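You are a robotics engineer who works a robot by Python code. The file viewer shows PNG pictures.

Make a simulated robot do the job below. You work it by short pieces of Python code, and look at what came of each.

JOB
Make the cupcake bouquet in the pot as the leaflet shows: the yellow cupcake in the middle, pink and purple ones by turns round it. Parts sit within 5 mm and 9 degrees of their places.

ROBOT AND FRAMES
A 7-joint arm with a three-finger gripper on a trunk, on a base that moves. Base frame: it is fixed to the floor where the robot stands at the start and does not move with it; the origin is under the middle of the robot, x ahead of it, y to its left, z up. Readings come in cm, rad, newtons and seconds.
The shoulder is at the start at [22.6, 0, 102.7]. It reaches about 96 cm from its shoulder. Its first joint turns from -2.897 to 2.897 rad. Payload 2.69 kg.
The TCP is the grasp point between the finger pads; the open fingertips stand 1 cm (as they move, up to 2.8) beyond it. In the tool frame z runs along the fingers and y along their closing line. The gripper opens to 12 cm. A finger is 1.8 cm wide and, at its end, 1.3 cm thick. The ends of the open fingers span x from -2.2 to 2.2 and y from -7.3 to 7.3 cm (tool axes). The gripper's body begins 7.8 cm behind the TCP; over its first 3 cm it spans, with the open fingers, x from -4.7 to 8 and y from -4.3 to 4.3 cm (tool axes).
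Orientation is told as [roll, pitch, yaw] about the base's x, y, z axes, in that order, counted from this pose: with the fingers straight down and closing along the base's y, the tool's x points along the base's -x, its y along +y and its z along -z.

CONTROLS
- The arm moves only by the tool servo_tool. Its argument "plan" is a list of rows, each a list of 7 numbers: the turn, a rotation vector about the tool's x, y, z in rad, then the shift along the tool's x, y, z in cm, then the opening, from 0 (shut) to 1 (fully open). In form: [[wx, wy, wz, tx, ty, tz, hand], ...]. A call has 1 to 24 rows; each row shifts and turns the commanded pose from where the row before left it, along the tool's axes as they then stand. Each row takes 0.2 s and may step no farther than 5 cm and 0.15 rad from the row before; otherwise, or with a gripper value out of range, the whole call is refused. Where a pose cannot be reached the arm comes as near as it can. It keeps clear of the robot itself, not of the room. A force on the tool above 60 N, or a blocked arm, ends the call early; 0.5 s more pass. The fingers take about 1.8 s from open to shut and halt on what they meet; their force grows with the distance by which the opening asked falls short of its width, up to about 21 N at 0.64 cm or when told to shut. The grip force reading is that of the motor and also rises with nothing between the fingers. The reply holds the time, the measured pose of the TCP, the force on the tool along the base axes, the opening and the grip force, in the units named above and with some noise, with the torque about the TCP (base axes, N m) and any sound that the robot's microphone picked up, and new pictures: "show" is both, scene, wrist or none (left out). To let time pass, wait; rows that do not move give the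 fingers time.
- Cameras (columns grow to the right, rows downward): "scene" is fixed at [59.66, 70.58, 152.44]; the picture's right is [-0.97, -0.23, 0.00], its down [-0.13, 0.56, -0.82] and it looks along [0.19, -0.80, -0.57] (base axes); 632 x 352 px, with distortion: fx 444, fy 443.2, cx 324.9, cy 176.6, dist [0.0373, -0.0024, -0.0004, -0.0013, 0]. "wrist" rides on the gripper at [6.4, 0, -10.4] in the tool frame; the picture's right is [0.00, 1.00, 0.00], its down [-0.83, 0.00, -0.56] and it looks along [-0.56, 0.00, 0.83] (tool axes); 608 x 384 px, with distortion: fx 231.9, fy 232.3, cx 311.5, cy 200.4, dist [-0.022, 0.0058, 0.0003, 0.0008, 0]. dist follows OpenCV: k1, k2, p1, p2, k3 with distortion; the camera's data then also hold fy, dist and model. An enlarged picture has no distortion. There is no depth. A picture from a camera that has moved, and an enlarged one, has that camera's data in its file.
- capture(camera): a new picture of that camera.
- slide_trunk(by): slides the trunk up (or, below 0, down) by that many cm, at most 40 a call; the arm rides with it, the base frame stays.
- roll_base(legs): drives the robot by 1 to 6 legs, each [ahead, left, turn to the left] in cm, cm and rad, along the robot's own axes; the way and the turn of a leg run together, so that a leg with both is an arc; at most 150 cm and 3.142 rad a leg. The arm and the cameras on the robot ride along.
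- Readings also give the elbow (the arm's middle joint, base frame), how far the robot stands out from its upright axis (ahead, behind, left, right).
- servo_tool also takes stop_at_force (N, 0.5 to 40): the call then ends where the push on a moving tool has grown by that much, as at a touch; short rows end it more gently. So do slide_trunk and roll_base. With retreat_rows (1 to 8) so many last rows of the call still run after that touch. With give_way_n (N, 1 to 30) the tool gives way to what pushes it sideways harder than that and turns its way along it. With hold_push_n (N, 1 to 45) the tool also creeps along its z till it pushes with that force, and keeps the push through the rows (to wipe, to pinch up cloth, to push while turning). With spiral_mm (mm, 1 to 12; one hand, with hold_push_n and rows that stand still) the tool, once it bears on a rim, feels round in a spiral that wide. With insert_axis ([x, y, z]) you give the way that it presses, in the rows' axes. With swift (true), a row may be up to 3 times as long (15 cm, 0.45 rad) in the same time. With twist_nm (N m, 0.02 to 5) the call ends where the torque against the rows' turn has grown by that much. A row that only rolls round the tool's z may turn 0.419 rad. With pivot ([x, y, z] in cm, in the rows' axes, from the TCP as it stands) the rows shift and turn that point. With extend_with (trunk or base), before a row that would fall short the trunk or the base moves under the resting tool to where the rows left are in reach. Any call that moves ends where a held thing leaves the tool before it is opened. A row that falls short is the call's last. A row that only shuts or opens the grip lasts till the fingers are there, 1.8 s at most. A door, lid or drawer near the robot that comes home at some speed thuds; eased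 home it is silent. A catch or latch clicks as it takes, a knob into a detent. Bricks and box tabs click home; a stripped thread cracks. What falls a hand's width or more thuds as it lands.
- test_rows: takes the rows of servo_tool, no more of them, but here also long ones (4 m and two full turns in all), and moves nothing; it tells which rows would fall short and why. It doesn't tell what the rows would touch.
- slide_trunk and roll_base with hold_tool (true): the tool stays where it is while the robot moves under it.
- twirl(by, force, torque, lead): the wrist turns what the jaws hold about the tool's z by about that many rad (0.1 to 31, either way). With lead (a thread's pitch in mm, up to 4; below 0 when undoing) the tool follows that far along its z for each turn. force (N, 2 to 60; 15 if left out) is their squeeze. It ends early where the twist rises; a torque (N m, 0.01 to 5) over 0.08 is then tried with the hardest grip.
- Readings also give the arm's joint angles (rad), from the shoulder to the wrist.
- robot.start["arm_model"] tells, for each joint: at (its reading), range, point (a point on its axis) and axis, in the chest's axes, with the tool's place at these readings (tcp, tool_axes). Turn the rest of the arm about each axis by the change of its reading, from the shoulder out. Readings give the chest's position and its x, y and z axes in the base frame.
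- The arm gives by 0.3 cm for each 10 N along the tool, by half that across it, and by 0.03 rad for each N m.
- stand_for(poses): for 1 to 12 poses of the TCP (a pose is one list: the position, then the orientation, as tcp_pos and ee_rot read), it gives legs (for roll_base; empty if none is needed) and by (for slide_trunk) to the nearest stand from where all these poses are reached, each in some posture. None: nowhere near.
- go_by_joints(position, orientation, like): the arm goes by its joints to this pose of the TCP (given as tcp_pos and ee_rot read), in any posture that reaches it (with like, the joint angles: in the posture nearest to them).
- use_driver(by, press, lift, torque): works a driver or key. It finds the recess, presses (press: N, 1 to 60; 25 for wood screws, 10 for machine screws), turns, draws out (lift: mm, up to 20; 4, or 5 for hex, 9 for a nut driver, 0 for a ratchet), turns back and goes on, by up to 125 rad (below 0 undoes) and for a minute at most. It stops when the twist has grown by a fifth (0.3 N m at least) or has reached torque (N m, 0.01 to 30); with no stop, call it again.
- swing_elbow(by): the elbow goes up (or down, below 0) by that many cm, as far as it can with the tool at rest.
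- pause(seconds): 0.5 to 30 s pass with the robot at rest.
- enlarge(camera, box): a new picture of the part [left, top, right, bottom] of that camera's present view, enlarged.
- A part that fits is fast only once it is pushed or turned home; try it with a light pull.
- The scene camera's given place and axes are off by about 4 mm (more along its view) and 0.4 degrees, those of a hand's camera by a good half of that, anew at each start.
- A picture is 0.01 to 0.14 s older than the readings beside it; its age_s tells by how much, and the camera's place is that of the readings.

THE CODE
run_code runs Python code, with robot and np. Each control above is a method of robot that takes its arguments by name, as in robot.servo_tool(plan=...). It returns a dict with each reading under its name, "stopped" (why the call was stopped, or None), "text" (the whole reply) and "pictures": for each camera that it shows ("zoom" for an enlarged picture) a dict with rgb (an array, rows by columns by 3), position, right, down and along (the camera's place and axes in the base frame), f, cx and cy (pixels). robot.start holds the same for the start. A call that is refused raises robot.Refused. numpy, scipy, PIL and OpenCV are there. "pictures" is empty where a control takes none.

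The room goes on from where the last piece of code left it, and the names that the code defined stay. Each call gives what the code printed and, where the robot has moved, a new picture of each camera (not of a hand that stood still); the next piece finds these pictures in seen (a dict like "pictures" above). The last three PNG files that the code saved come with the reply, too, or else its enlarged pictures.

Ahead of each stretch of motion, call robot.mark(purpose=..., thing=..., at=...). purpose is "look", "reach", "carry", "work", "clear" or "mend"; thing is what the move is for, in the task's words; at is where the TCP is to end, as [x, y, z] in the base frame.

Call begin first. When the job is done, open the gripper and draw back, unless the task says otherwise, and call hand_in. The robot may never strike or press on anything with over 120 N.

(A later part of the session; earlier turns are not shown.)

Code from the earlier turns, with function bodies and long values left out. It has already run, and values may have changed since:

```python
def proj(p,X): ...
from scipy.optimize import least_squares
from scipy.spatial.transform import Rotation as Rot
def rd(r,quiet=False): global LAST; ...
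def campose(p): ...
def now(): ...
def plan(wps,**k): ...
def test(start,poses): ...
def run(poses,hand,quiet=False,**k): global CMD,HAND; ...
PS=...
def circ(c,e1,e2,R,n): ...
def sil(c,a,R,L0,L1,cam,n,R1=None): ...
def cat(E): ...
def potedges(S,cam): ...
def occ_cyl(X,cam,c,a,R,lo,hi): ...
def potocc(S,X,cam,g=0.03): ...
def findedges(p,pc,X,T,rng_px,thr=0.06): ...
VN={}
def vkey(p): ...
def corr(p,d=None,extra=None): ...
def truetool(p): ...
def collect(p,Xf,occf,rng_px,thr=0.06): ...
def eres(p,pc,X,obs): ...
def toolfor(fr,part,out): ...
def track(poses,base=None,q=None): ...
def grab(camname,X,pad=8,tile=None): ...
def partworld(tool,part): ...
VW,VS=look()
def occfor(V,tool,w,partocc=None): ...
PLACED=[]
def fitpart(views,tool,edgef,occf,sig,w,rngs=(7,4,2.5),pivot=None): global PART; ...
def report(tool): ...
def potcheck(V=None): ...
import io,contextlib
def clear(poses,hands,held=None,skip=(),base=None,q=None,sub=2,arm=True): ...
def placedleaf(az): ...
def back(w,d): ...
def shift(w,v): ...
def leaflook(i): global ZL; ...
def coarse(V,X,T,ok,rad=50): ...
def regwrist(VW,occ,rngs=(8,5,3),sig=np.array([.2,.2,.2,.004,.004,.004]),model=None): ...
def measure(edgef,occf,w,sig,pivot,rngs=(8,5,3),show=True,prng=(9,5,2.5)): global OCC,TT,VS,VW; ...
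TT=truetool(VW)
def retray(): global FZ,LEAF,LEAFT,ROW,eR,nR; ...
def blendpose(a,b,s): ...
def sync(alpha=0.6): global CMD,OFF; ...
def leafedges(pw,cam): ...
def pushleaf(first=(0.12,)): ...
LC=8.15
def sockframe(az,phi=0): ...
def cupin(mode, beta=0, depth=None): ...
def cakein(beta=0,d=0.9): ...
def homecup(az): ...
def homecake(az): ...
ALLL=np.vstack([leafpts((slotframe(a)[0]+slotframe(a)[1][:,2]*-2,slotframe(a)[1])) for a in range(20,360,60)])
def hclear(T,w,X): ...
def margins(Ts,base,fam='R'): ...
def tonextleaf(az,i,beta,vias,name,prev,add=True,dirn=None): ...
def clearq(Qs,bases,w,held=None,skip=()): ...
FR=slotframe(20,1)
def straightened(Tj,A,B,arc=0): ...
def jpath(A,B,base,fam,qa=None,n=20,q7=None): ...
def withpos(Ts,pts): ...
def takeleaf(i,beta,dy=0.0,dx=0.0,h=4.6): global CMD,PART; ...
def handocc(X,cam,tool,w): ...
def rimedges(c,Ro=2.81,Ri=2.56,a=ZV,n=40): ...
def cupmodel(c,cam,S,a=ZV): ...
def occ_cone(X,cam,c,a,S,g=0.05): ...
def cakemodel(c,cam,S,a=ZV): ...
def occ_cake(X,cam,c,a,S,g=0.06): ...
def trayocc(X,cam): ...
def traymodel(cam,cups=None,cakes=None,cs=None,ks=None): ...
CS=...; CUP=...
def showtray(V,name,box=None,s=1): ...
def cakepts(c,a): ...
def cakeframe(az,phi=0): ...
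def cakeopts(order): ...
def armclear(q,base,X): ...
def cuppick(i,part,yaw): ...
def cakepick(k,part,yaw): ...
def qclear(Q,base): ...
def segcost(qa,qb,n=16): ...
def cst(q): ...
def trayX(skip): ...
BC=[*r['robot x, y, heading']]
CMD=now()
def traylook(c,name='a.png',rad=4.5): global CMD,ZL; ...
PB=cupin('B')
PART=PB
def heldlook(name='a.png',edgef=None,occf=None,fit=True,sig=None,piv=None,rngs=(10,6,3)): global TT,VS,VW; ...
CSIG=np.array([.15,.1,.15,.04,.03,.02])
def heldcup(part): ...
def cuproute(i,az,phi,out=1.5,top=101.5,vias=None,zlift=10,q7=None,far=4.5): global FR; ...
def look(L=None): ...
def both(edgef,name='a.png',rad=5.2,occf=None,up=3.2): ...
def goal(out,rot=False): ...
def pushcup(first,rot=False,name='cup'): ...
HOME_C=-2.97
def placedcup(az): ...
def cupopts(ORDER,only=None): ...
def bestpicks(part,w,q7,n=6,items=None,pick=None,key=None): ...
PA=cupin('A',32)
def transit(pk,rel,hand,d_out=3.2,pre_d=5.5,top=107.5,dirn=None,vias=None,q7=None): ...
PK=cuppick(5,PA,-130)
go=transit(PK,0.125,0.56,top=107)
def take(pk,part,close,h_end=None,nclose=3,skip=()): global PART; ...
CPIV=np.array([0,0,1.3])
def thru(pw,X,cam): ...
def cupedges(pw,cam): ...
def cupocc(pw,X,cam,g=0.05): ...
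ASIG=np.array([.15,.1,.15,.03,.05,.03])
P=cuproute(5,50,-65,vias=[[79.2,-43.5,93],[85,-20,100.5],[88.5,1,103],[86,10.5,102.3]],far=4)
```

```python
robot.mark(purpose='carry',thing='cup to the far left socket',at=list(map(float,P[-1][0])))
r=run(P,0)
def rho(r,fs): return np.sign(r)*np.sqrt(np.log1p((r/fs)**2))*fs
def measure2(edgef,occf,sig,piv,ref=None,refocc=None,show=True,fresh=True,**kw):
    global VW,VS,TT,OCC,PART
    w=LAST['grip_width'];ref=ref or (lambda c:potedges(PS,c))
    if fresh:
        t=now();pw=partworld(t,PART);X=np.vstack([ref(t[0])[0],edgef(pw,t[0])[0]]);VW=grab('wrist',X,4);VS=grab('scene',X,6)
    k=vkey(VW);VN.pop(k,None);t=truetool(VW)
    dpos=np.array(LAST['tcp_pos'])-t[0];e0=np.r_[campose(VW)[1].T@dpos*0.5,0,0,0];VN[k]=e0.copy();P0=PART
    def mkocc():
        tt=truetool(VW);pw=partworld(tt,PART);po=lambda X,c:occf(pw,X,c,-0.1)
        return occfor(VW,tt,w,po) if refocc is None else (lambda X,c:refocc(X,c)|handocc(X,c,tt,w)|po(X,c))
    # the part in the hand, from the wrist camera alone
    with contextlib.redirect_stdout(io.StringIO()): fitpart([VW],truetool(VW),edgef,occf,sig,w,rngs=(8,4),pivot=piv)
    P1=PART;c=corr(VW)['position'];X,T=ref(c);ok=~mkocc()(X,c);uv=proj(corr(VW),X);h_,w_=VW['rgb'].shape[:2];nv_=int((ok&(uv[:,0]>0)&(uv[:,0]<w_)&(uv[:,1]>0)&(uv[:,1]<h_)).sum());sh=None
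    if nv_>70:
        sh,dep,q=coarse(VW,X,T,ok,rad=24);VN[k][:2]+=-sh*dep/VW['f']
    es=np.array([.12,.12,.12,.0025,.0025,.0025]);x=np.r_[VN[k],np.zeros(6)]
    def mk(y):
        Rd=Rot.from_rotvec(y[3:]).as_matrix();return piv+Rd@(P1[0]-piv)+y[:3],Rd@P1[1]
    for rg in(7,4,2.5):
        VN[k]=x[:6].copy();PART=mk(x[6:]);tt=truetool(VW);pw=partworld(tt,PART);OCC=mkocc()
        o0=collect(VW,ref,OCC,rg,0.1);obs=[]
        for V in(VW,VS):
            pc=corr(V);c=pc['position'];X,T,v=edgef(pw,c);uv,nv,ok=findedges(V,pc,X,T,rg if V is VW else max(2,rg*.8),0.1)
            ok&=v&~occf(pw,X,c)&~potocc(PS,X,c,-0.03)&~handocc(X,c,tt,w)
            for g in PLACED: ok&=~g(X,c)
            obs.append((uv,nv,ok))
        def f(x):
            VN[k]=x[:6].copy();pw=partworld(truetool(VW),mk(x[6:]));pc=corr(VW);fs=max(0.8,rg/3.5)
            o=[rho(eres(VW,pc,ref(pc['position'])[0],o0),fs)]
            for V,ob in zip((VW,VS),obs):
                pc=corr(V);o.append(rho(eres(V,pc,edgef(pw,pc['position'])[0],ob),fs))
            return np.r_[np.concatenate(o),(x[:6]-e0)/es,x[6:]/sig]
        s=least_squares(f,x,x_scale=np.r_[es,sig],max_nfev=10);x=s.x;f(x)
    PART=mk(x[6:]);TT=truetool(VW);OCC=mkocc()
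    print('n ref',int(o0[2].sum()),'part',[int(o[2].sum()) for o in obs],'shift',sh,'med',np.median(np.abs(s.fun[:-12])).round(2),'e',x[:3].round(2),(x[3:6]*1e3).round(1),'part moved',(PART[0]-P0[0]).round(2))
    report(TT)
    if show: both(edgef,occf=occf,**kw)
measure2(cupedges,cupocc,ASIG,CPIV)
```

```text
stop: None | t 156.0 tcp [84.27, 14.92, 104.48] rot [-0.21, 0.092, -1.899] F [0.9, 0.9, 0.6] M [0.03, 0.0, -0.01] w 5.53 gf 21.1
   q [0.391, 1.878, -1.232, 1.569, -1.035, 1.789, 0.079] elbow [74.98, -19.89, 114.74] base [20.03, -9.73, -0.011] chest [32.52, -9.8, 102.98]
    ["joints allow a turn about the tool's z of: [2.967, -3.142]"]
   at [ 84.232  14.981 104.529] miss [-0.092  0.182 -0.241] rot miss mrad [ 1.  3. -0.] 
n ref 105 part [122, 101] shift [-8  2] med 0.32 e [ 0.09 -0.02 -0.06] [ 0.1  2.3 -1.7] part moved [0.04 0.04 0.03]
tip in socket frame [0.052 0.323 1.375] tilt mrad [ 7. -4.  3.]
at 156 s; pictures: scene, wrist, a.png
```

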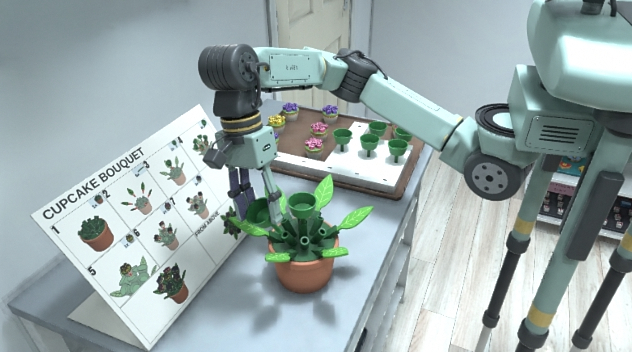

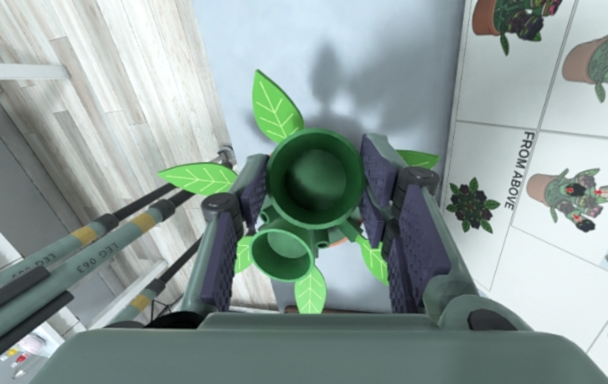

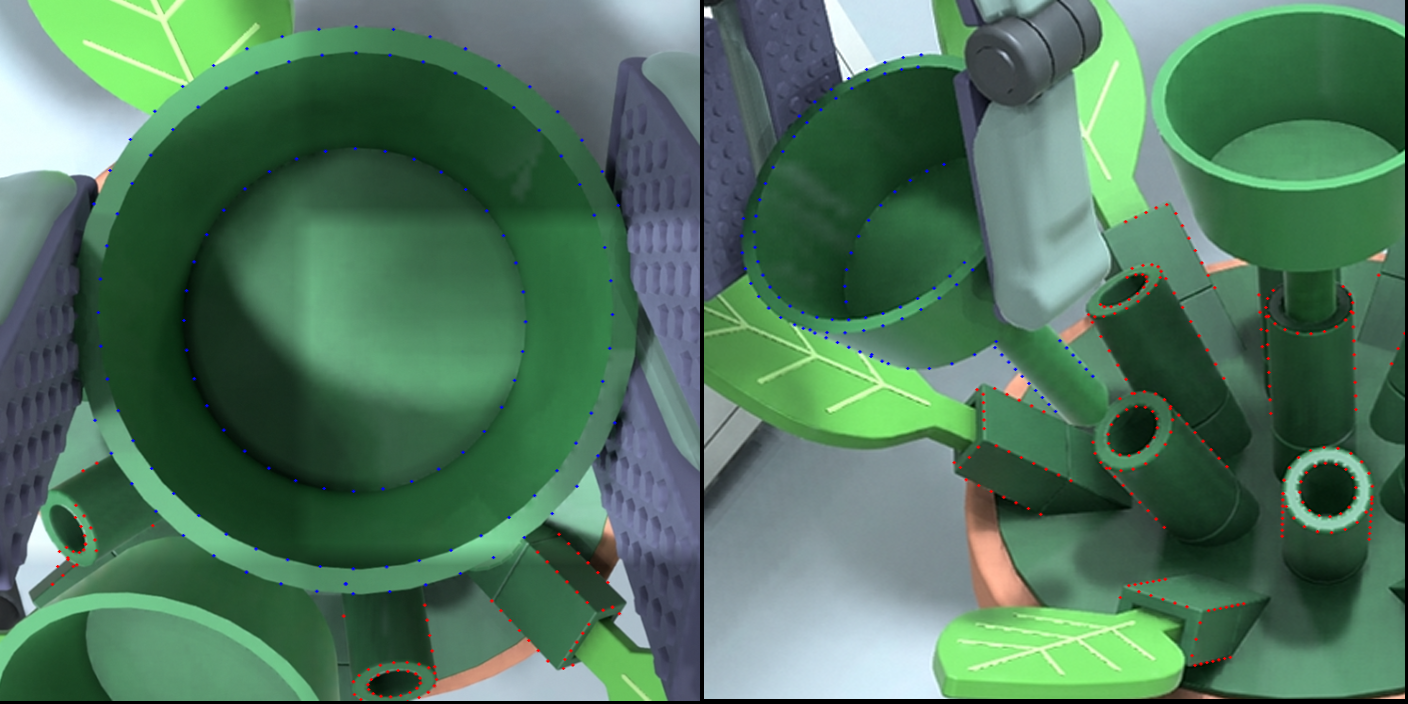

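```python
def pushcup(first,rot=False,name='cup',sig=None):
    robot.mark(purpose='work',thing='push the %s into its socket'%name,at=list(map(float,toolfor(FR,PART,HOME_C)[0])))
    outs=list(first)+[0.15,-0.1,-0.35,-0.65,-1.05,-1.5,-1.95,-2.35,-2.65,-2.82,-2.94,-3.04,-3.12,-3.2,-3.28,-3.36]
    r=run([goal(o,rot) for o in outs],HAND,stop_at_force=3.5)
    print('F in socket frame',FR[1].T@np.array(r['contact_force']))
    measure2(cupedges,cupocc,(CSIG if sig is None else sig)*0.6,CPIV);potcheck()
pushcup((1.1,0.7,0.4),name='far left cup',sig=ASIG)
```

```text
stop: stopped in row 18: the force on the tool changed by as much as was asked; the commanded pose now lies on the row's line, as far along as the tool got | t 160.2 tcp [82.77, 13.0, 100.83] rot [-0.21, 0.091, -1.899] F [0.1, -0.3, 0.0] M [0.02, -0.01, -0.02] w 5.53 gf 20.9
   q [0.471, 1.824, -1.248, 1.709, -1.059, 1.735, 0.106] elbow [74.68, -22.97, 113.36] base [20.02, -9.73, -0.011] chest [32.51, -9.8, 102.97]
    ["joints allow a turn about the tool's z of: [2.967, -3.142]", "stopped in row 18: the force on the tool changed by as much as was asked; the commanded pose now lies on the row's line, as far along as the tool got"]
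   at [ 82.916  13.06  100.733] miss [ 0.129  0.238 -0.006] rot miss mrad [-1.  2.  0.] STOPPED stopped in row 18: the force on the tool changed by as much as was asked; the commanded pose now lies on the row's line, as far along as the tool got
F in socket frame [ 0.182 -0.247 -0.078]
n ref 88 part [122, 88] shift [-6  4] med 0.32 e [-0.04 -0.04 -0.21] [-0.8  0.9 -0.4] part moved [ 0.08 -0.01  0.04]
tip in socket frame [-0.009  0.076 -2.911] tilt mrad [16. -3.  2.]
pot shift [-0.001 -0.011] deg -0.03 n 323
at 160 s; pictures: scene, wrist, a.png
```

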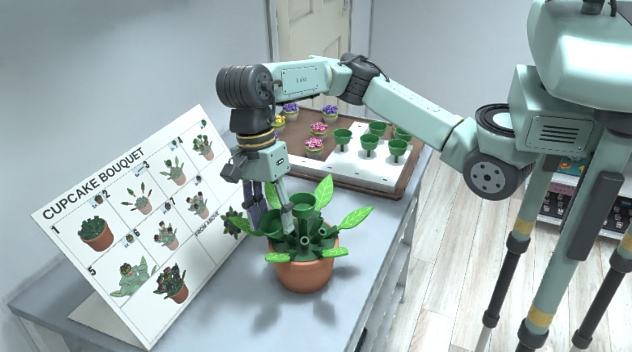

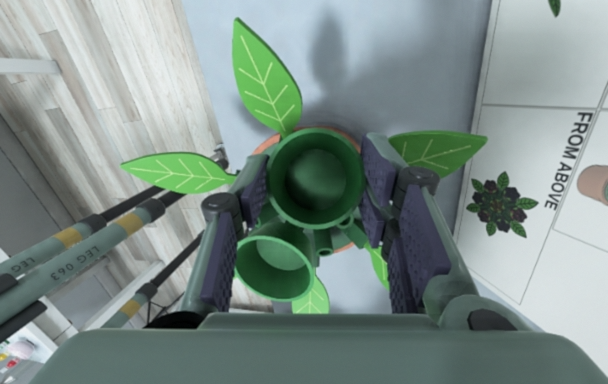

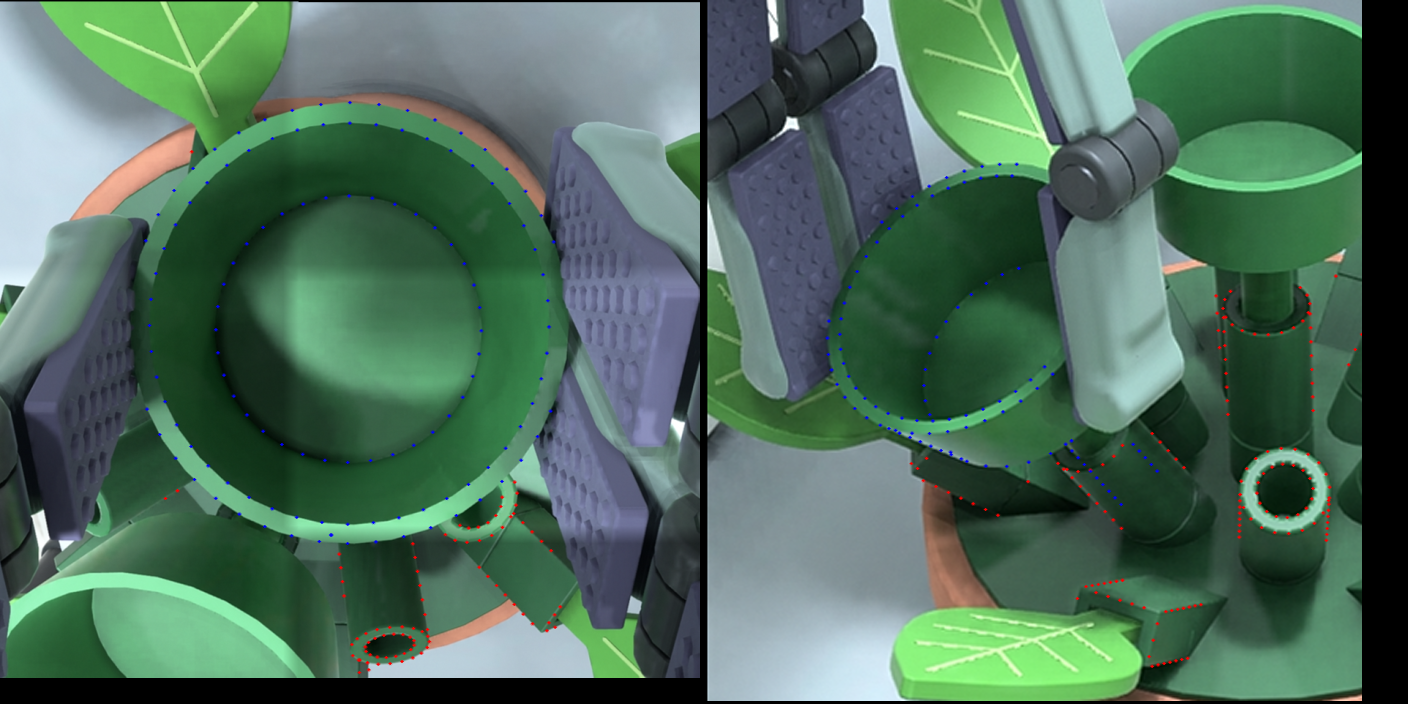

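```python
placedcup(50)
PA=cupin('A',-33);o=bestpicks(PA,6.7,2.0,6)
for ph in(100,105,110,115):
    T=toolfor(sockframe(110,ph),PA,HOME_C);print(ph,round(hclear(T,6.5,np.vstack([ALLL,homecup(None),homecup(50)])),2),margins([T,toolfor(sockframe(110,ph),PA,4)],BC)[0].round(2))
PK=cuppick(o[0][1],PA,o[0][2]);NI=o[0][1]
go=transit(PK,0.55,0.56,d_out=4,top=108,vias=[[84,3,108],[81,-22,104]])
```

```text
(item,yaw,margin,clear,q7,q1) [(3, 130, 0.42, 0.8, 2.2, 2.3), (3, 140, 0.37, 0.8, 2.0, 2.3), (0, 140, 0.35, 0.9, 2.2, 2.3), (0, 130, 0.29, 1.4, 2.4, 2.3), (2, 120, 0.52, 0.7, 2.7, 1.9), (1, 120, 0.35, 0.7, 2.7, 2.1)]
100 0.44 [0.26 0.17]
105 0.76 [0.24 0.15]
110 1.08 [0.22 0.13]
115 0.91 [0.2  0.11]
28 would fall short: row 21, 22, 23 (row 21: the arm would meet the robot's body; short by 2.8 cm and 0.14 rad; another posture of the arm reaches the last pose; with extend_with the robot looks for a place from which the rows are in reach)
  ik err 0.0 margin 0.18 q end [ 2.37  1.69 -1.3   1.95 -0.85  1.49  2.09] elbow zmin 108.0
  clear {'hand': {('C@50'): (0.43, 0), ('L@20'): (1.45, 0), ('C@None'): (2.18, 0), ('cup3'): (3.55, 31)}, 'part': {}, 'arm': {}}
at 160 s; pictures: scene, wrist
```

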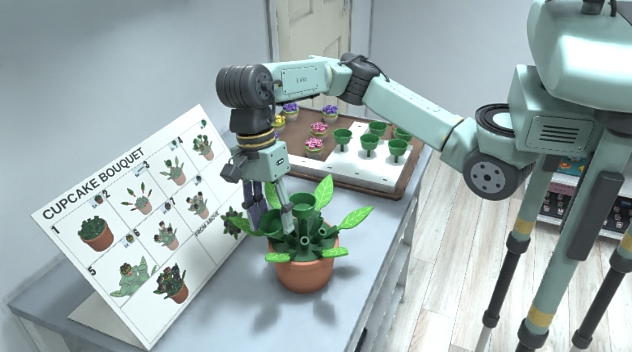

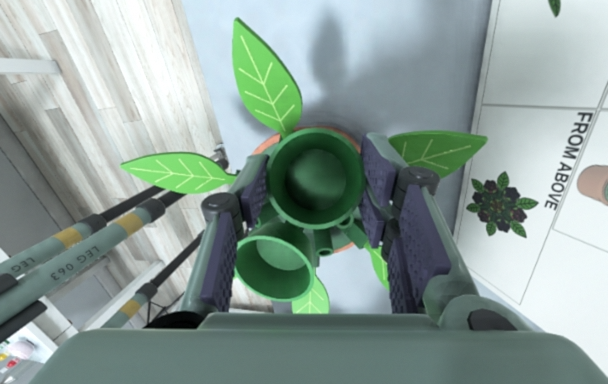

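```python
def testpick(pk,pre_d=5.5):
    u=shift(CMD,[0,0,5]);a=back(pk,pre_d+3);Ts,qb=jpath(u,a,BC,'R',qa=track([u])[-1,:7],n=10);Ts=withpos(Ts,[u[0],np.r_[(u[0]*.6+a[0]*.4)[:2],107],a[0]])
    t=test(CMD,Ts+[back(pk,pre_d),pk,shift(pk,[0,0,5]),shift(pk,[0,0,10])]);return 'ok' if t.startswith('every') else t[17:75],qb.round(2)[[0,1,3,6]].tolist()
for i in(0,3):
    for y in(-160,-130,-100,-70,-40):
        T=cuppick(i,PB,y);print(i,y,testpick(T),round(hclear(T,1.8,trayX('cup%d'%i)),1))
for i in(4,1):
    for y in(-160,-120,-70): T=cuppick(i,PB,y);print(i,y,testpick(T),round(hclear(T,1.8,trayX('cup%d'%i)),1))
for i,y in((2,120),(2,130),(4,130),(1,120)): T=cuppick(i,PA,y);print('A',i,y,testpick(T),round(hclear(T,6.7,trayX('cup%d'%i)),1))
print('K3',[(y,testpick(cakepick('K3',cakein(b),y))) for b,y in((-25,100),(-25,140),(0,-160),(25,-60),(25,-20))])
```

```text
0 -160 (" row 11, 12, 13 (row 11: the arm would meet the robot's bo", [2.35, 1.72, 2.27, 1.28]) 2.0
0 -130 ('ok', [2.25, 1.78, 2.11, 0.69]) -0.1
0 -100 ('ok', [2.11, 1.85, 1.97, 0.17]) -0.0
0 -70 ('ok', [1.96, 1.92, 1.88, -0.31]) -0.2
0 -40 ('ok', [1.83, 1.97, 1.87, -0.74]) -0.1
3 -160 (' row 11, 12, 13, 14, 15 (row 11: the arm would meet the ro', [2.36, 1.75, 2.07, 1.05]) 4.5
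3 -130 (" row 11, 12 (row 11: the arm would meet the robot's body; ", [2.24, 1.82, 1.89, 0.47]) 3.4
3 -100 ('ok', [2.1, 1.89, 1.75, -0.06]) 2.9
3 -70 ('ok', [1.95, 1.95, 1.67, -0.54]) 2.0
3 -40 ('ok', [1.85, 2.0, 1.68, -0.98]) -0.1
4 -160 ('ok', [2.13, 1.77, 1.95, 1.14]) -0.2
4 -120 ('ok', [1.97, 1.84, 1.69, 0.35]) 2.4
4 -70 ('ok', [1.72, 1.96, 1.45, -0.53]) 4.4
1 -160 ('ok', [2.1, 1.76, 2.14, 1.37]) -0.2
1 -120 ('ok', [1.97, 1.81, 1.9, 0.58]) -0.3
1 -70 ('ok', [1.72, 1.92, 1.67, -0.3]) -0.2
A 2 120 ('ok', [1.98, 1.58, 1.99, 2.69]) 0.7
A 2 130 ('ok', [1.93, 1.61, 1.88, 2.47]) 0.1
A 4 130 ('ok', [2.14, 1.64, 1.79, 2.2]) 0.1
A 1 120 ('ok', [2.2, 1.56, 2.13, 2.63]) 0.7
K3 [(100, (" row 10 (row 10: the arm would meet the robot's body; shor", [2.31, 1.63, 1.88, 2.58])), (140, ('ok', [2.1, 1.76, 1.52, 1.77])), (-160, ('ok', [2.02, 1.86, 1.76, 1.01])), (-60, ('ok', [2.22, 1.68, 1.7, -0.98])), (-20, ('ok', [1.96, 1.84, 1.36, -1.76]))]
at 160 s; pictures: scene, wrist
```

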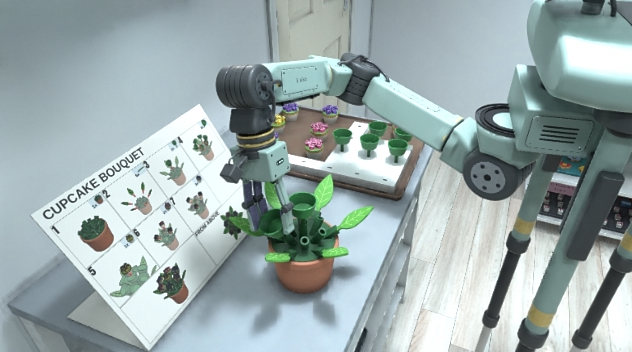

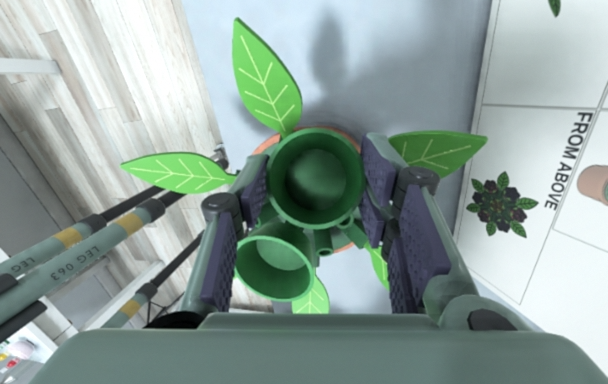

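```python
NI=2;PK=cuppick(2,PA,118);print(round(hclear(PK,6.7,trayX('cup2')),2))
go=transit(PK,0.55,0.56,d_out=4,top=108,vias=[[84,3,108],[81,-20,103]],q7=2.7)
go('far left cup','cup for the left socket');traylook(CUP[2])
```

```text
0.83
30 every row is in reach
  ik err 0.0 margin 0.18 q end [ 2.02  1.73 -1.31  2.03 -1.06  1.21  2.67] elbow zmin 109.0
  clear {'hand': {('C@50'): (0.43, 0), ('L@20'): (1.45, 0), ('C@None'): (2.18, 0), ('cup1'): (2.48, 33)}, 'part': {}, 'arm': {}}
   at [ 83.339  12.474 104.821] miss [-0.289 -0.107  0.021] rot miss mrad [ 2. -1. -0.] 
stop: None | t 168.8 tcp [76.57, -39.24, 96.3] rot [0.002, -0.575, 0.486] F [-0.3, -0.6, -0.5] M [-0.02, -0.01, 0.01] w 6.65 gf 0.1
   q [2.063, 1.895, -1.412, 2.03, -0.906, 1.068, 2.56] elbow [29.33, -41.34, 115.06] base [20.03, -9.73, -0.011] chest [32.57, -9.85, 102.93]
    ["joints allow a turn about the tool's z of: [0.175, -5.76]"]
   at [ 76.566 -39.212  96.256] miss [-0.165 -0.116  0.056] rot miss mrad [1. 1. 1.] 
wrist reg shift [6 3] q 0.151 n 371 med 0.61 e [-0.021 -0.154  0.047] [-5.3 -2.   2. ]
true [ 76.596 -39.247  96.153] cmd-true [0.135 0.15  0.047] centre in tool [-0.151  0.067  6.865]
at 169 s; pictures: scene, wrist, a.png
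```

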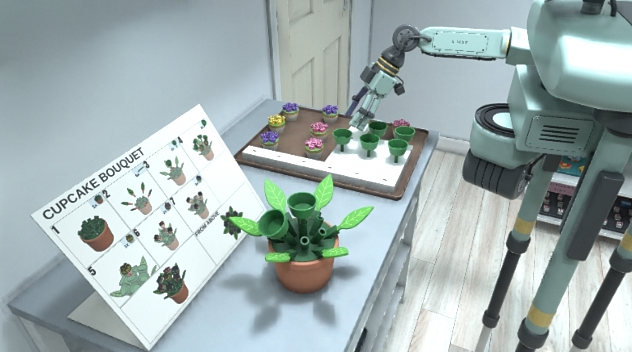

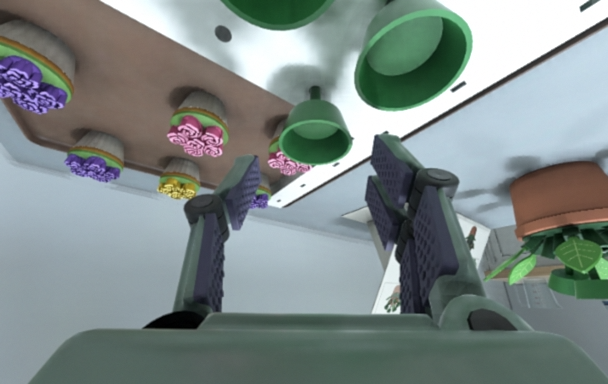

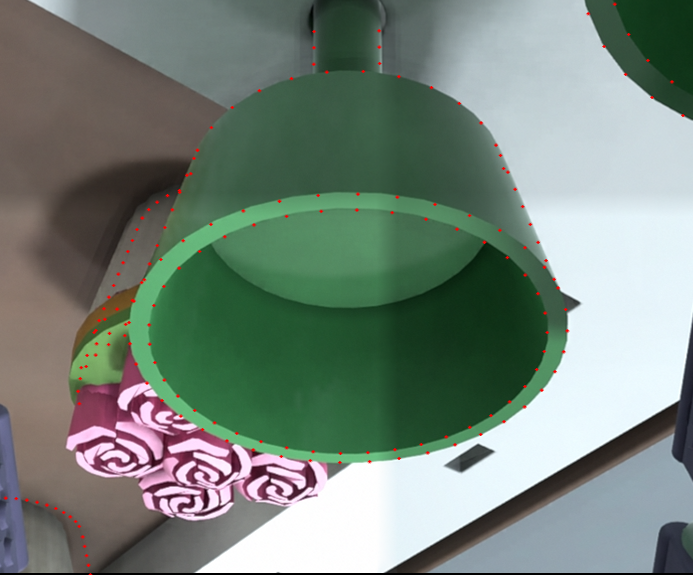

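```python
take(PK,PA,0,skip=['cup2'])
heldlook(sig=ASIG,rngs=(10,5,2.5));sync()
P=cuproute(2,110,108,vias=[[79.5,-35.5,93],[75,-16,101],[71.5,2,103.5],[73,12.5,102.3]],far=4)
print(np.array([np.r_[p,p+R@PART[0]] for p,R in P]).round(1)[::2])
```

```text
clear {'hand': {('cup1'): (0.83, 4), ('cup4'): (3.47, 4), ('cup3'): (3.71, 4), ('foam'): (3.74, 4)}, 'part': {}, 'arm': {}}
stop: None | t 171.3 tcp [79.45, -37.68, 91.45] rot [0.002, -0.575, 0.486] F [0.0, -0.1, -0.3] M [0.0, 0.0, 0.02] w 5.44 gf 20.7
   q [1.977, 1.885, -1.529, 2.061, -0.995, 0.946, 2.616] elbow [32.16, -42.93, 114.11] base [20.03, -9.73, -0.011] chest [32.57, -9.85, 102.93]
    ['mean force: [-0.21, 0.05, 0.52]', "joints allow a turn about the tool's z of: [0.349, -5.76]"]
   at [ 79.296 -37.6    91.532] miss [-0.08   0.09  -0.054] rot miss mrad [ 1.  2. -2.] 
part fit n [63] med 0.61 dx [-0.055 -0.005  0.102] mrad [  0. -20.   0.]
part in tool [ 4.25  -0.005  8.323] [-0.528  0.    -0.849]
23 every row is in reach
  ik err 0.0 margin 0.0 q end [ 0.33  2.01 -1.27  1.71 -0.91  1.81  2.47] elbow zmin 115.0
  clear {'hand': {('cup1'): (3.1, 0), ('C@None'): (3.63, 19), ('C@50'): (3.81, 19), ('L@80'): (4.24, 19)}, 'part': {('pot'): (1.65, 19), ('foam'): (1.73, 0), ('C@50'): (2.85, 19), ('C@None'): (3.06, 19)}, 'arm': {}}
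[[ 79.4 -37.7  92.   80.2 -37.2  82.7]
 [ 79.4 -37.7  94.2  80.2 -37.2  84.9]
 [ 79.4 -37.7  98.4  80.2 -37.2  89.1]
 [ 78.6 -33.5 104.3  78.8 -33.2  95. ]
 [ 77.5 -26.3 107.5  77.2 -26.4  98.2]
 [ 76.3 -18.7 109.6  75.7 -19.3 100.2]
 [ 74.8 -11.  111.   74.1 -12.3 101.8]
 [ 73.   -3.3 112.1  72.4  -5.2 103. ]
 [ 71.8   4.6 112.4  71.5   2.  103.5]
 [ 72.   12.5 111.8  72.1   9.4 103. ]
 [ 74.7  17.4 108.7  75.6  13.8 100. ]
 [ 75.9  16.5 105.1  77.   12.9  96.5]]
at 171 s; pictures: scene, wrist, a.png
```

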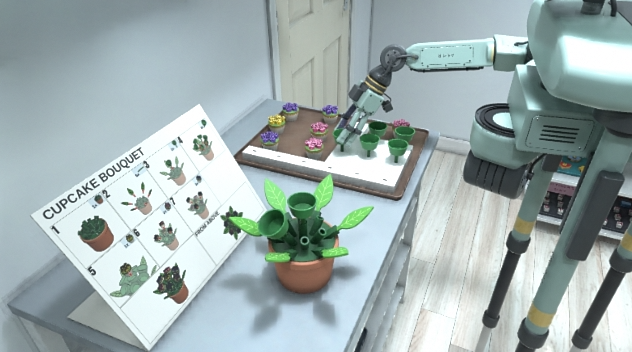

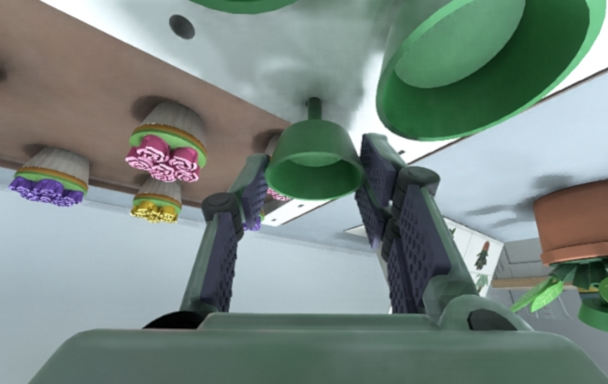

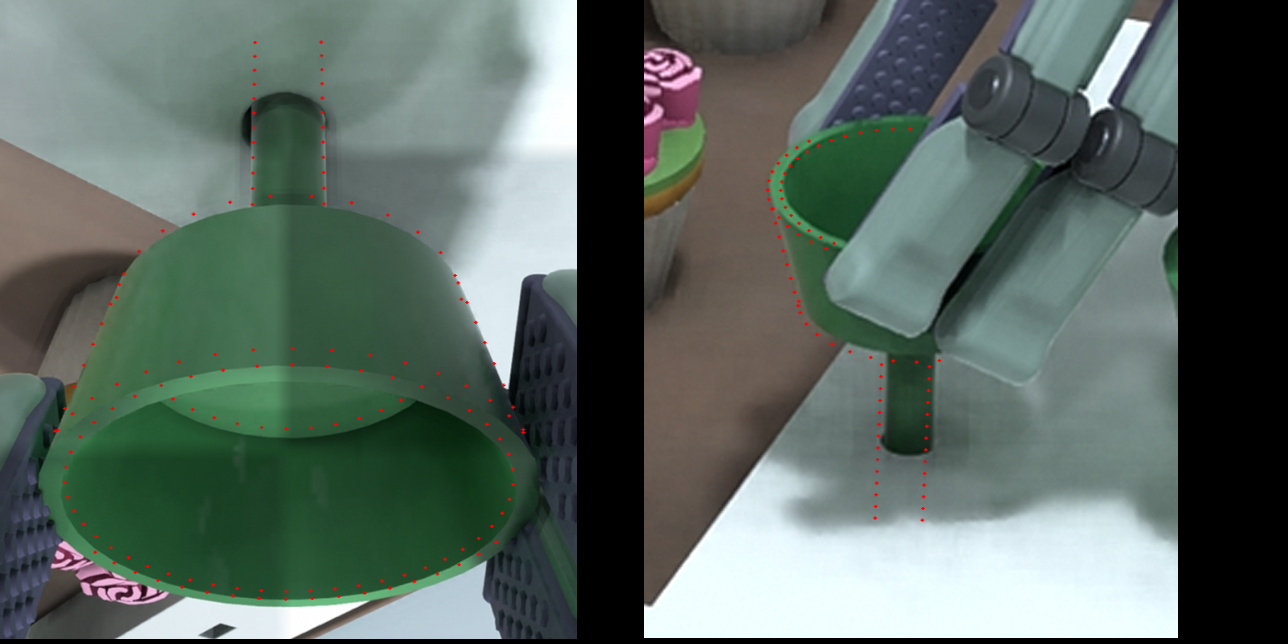

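```python
def coarsepart(V,tool,edgef,occf,w,rad=28):
    global PART
    pw=partworld(tool,PART);pc=corr(V);c=pc['position'];X,T,v=edgef(pw,c);ok=v&~occf(pw,X,c)&~handocc(X,c,tool,w)
    sh,dep,q=coarse(V,X,T,ok,rad);d=(pc['right']*sh[0]+pc['down']*sh[1])*dep/V['f'];PART=(PART[0]+tool[1].T@d,PART[1]);return sh
_hl=heldlook
def heldlook(name='a.png',edgef=None,occf=None,sig=None,piv=None,rngs=(7,4,2.5)):
    edgef=edgef or cupedges;occf=occf or cupocc
    t=now();V=grab('wrist',edgef(partworld(t,PART),t[0])[0],6);print('coarse',coarsepart(V,truetool(V),edgef,occf,LAST['grip_width']))
    _hl(name,edgef,occf,True,sig,piv,rngs)
PART=PA;heldlook(sig=ASIG,name='b.png')
P=cuproute(2,110,108,vias=[[79.5,-35.5,93],[74.5,-16,100],[71,1,101],[72.2,11.5,100.5]],far=3.8)
robot.mark(purpose='carry',thing='cup to the left socket',at=list(map(float,P[-1][0])))
```

```text
coarse [-2 16]
part fit n [125] med 0.34 dx [ 0.055  0.013 -0.059] mrad [20. -1. 28.]
part in tool [ 4.356 -0.024  7.99 ] [-0.544  0.002 -0.839]
22 every row is in reach
  ik err 0.0 margin 0.02 q end [ 0.34  2.02 -1.29  1.7  -0.88  1.79  2.43] elbow zmin 115.0
  clear {'hand': {('cup1'): (3.13, 0), ('C@None'): (3.5, 18), ('C@50'): (3.75, 18), ('L@80'): (4.01, 18)}, 'part': {('pot'): (1.65, 18), ('foam'): (1.99, 0), ('C@50'): (2.85, 18), ('C@None'): (3.05, 18)}, 'arm': {}}
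at 171 s; pictures: scene, wrist, b.png
```

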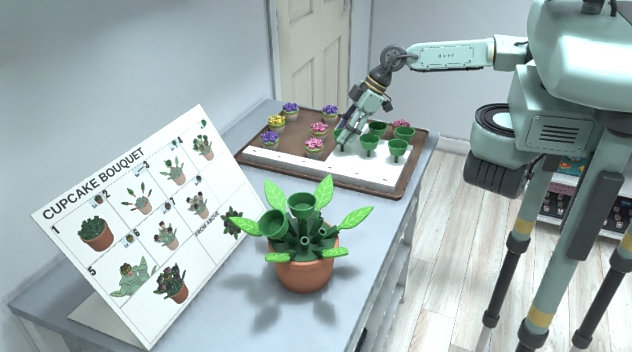

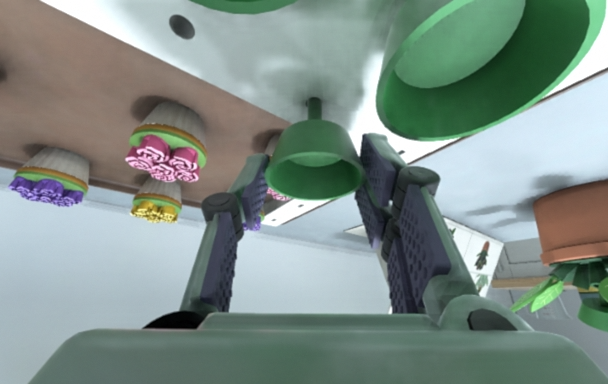

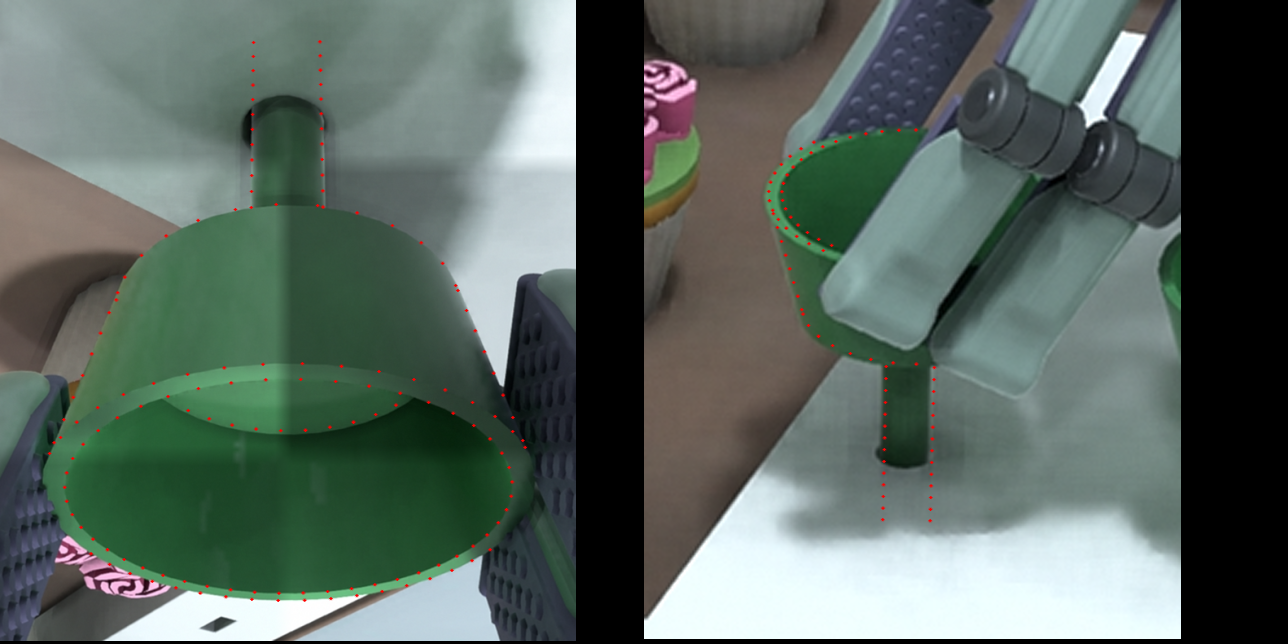

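```python
r=run(P,0)
print(r['text'])
measure2(cupedges,cupocc,ASIG,CPIV)
```

```text
stop: None | t 176.1 tcp [75.48, 16.48, 104.59] rot [0.169, -0.106, 2.216] F [0.9, -1.1, -0.4] M [-0.01, 0.01, -0.03] w 5.44 gf 21.2
   q [0.34, 2.018, -1.29, 1.712, -0.878, 1.792, 2.431] elbow [73.63, -17.43, 119.36] base [20.02, -9.73, -0.011] chest [32.43, -9.84, 102.91]
    ["joints allow a turn about the tool's z of: [0.524, -5.585]"]
   at [ 75.796  16.648 104.68 ] miss [-0.115  0.171 -0.126] rot miss mrad [-5.  3.  4.] 
clock: 176.1
tcp_pos: [75.48, 16.48, 104.59]
ee_rot: [0.169, -0.106, 2.216]
contact_force: [0.9, -1.1, -0.4]
wrist_torque: [-0.01, 0.01, -0.03]
grip_width: 5.44
grip_force: 21.2
joint angles: [0.34, 2.018, -1.29, 1.712, -0.878, 1.792, 2.431]
elbow: [73.63, -17.43, 119.36]
joints allow a turn about the tool's z of: [0.524, -5.585]
trunk travel left (down, up): [-60.7, 0.7]
robot x, y, heading: [20.02, -9.73, -0.011]
stands out: [64.5, 30.6, 31.6, 30.6]
chest position: [32.43, -9.84, 102.91]
chest axes: [[1.0, -0.0088, 0.0], [0.0088, 1.0, 0.0001], [0.0, -0.0001, 1.0]]
n ref 90 part [143, 122] shift [2 6] med 0.35 e [ 0.16 -0.    0.  ] [ 1.8 -0.2 -1. ] part moved [ 0.03  0.02 -0.03]
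tip in socket frame [ 0.171 -0.139  1.466] tilt mrad [ 8. -5. 37.]
at 176 s; pictures: scene, wrist, a.png
```

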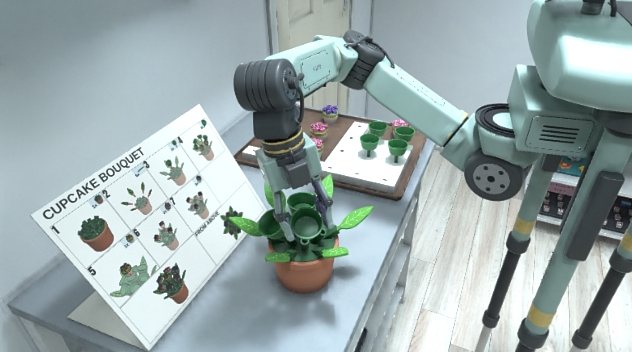

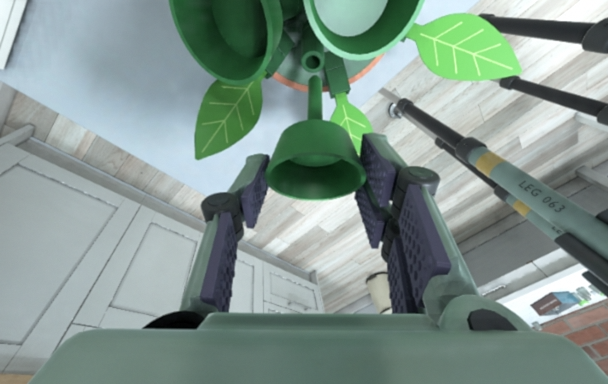

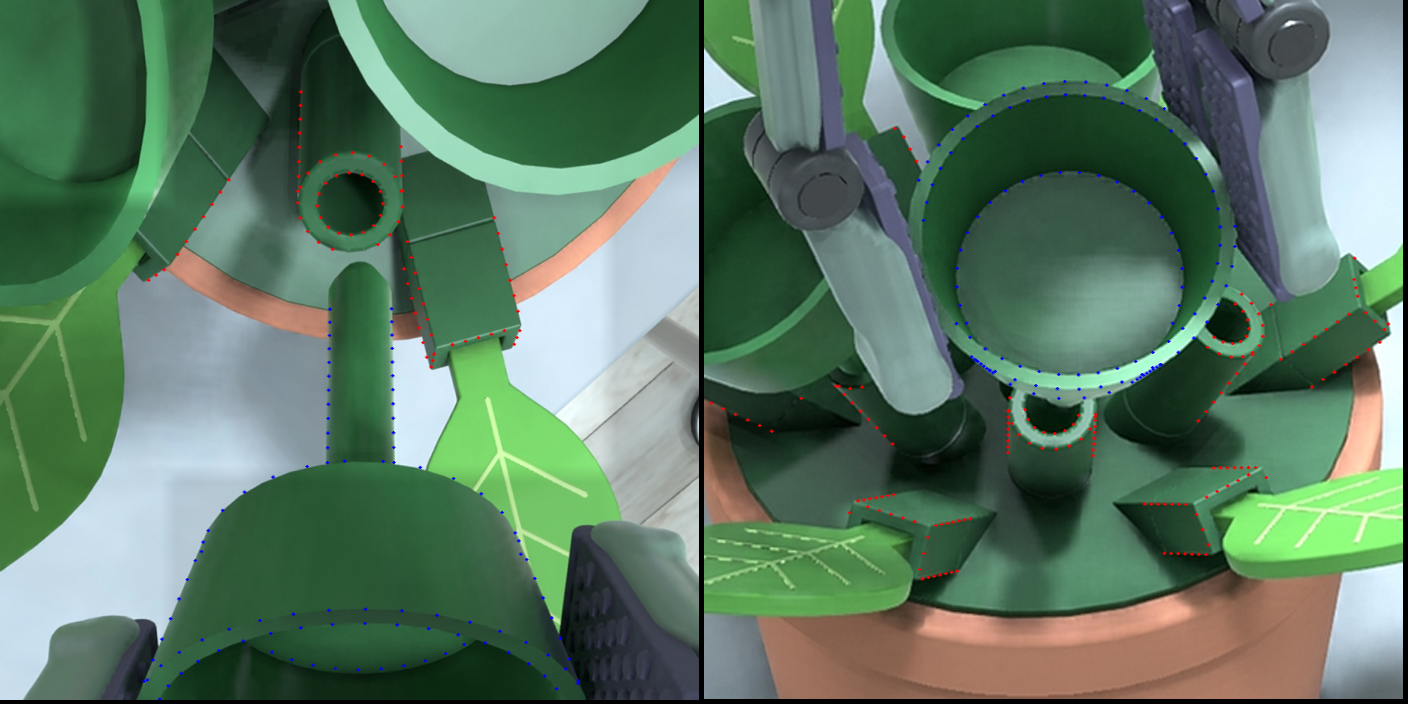

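```python
pushcup((1.1,0.7,0.4),name='left cup',sig=ASIG)
import inspect
```

```text
stop: stopped in row 18: the force on the tool changed by as much as was asked; the commanded pose now lies on the row's line, as far along as the tool got | t 180.1 tcp [76.56, 14.5, 100.88] rot [0.169, -0.106, 2.216] F [0.3, 1.0, 0.6] M [0.03, -0.02, 0.02] w 5.44 gf 20.5
   q [0.401, 1.955, -1.318, 1.791, -0.937, 1.752, 2.41] elbow [74.06, -20.17, 117.42] base [20.03, -9.73, -0.011] chest [32.43, -9.83, 102.95]
    ["joints allow a turn about the tool's z of: [0.698, -5.585]", "stopped in row 18: the force on the tool changed by as much as was asked; the commanded pose now lies on the row's line, as far along as the tool got"]
   at [ 76.7    14.514 100.974] miss [-0.207  0.162  0.39 ] rot miss mrad [-4.  5.  6.] STOPPED stopped in row 18: the force on the tool changed by as much as was asked; the commanded pose now lies on the row's line, as far along as the tool got
F in socket frame [-0.736 -0.24   0.923]
n ref 19 part [120, 124] shift None med 0.25 e [-0.02  0.03  0.07] [1.  0.9 1.3] part moved [-0.04 -0.03  0.04]
tip in socket frame [-0.01   0.023 -2.883] tilt mrad [-0. -4. 39.]
pot shift [-0.002 -0.013] deg -0.01 n 108
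at 180 s; pictures: scene, wrist, a.png
```

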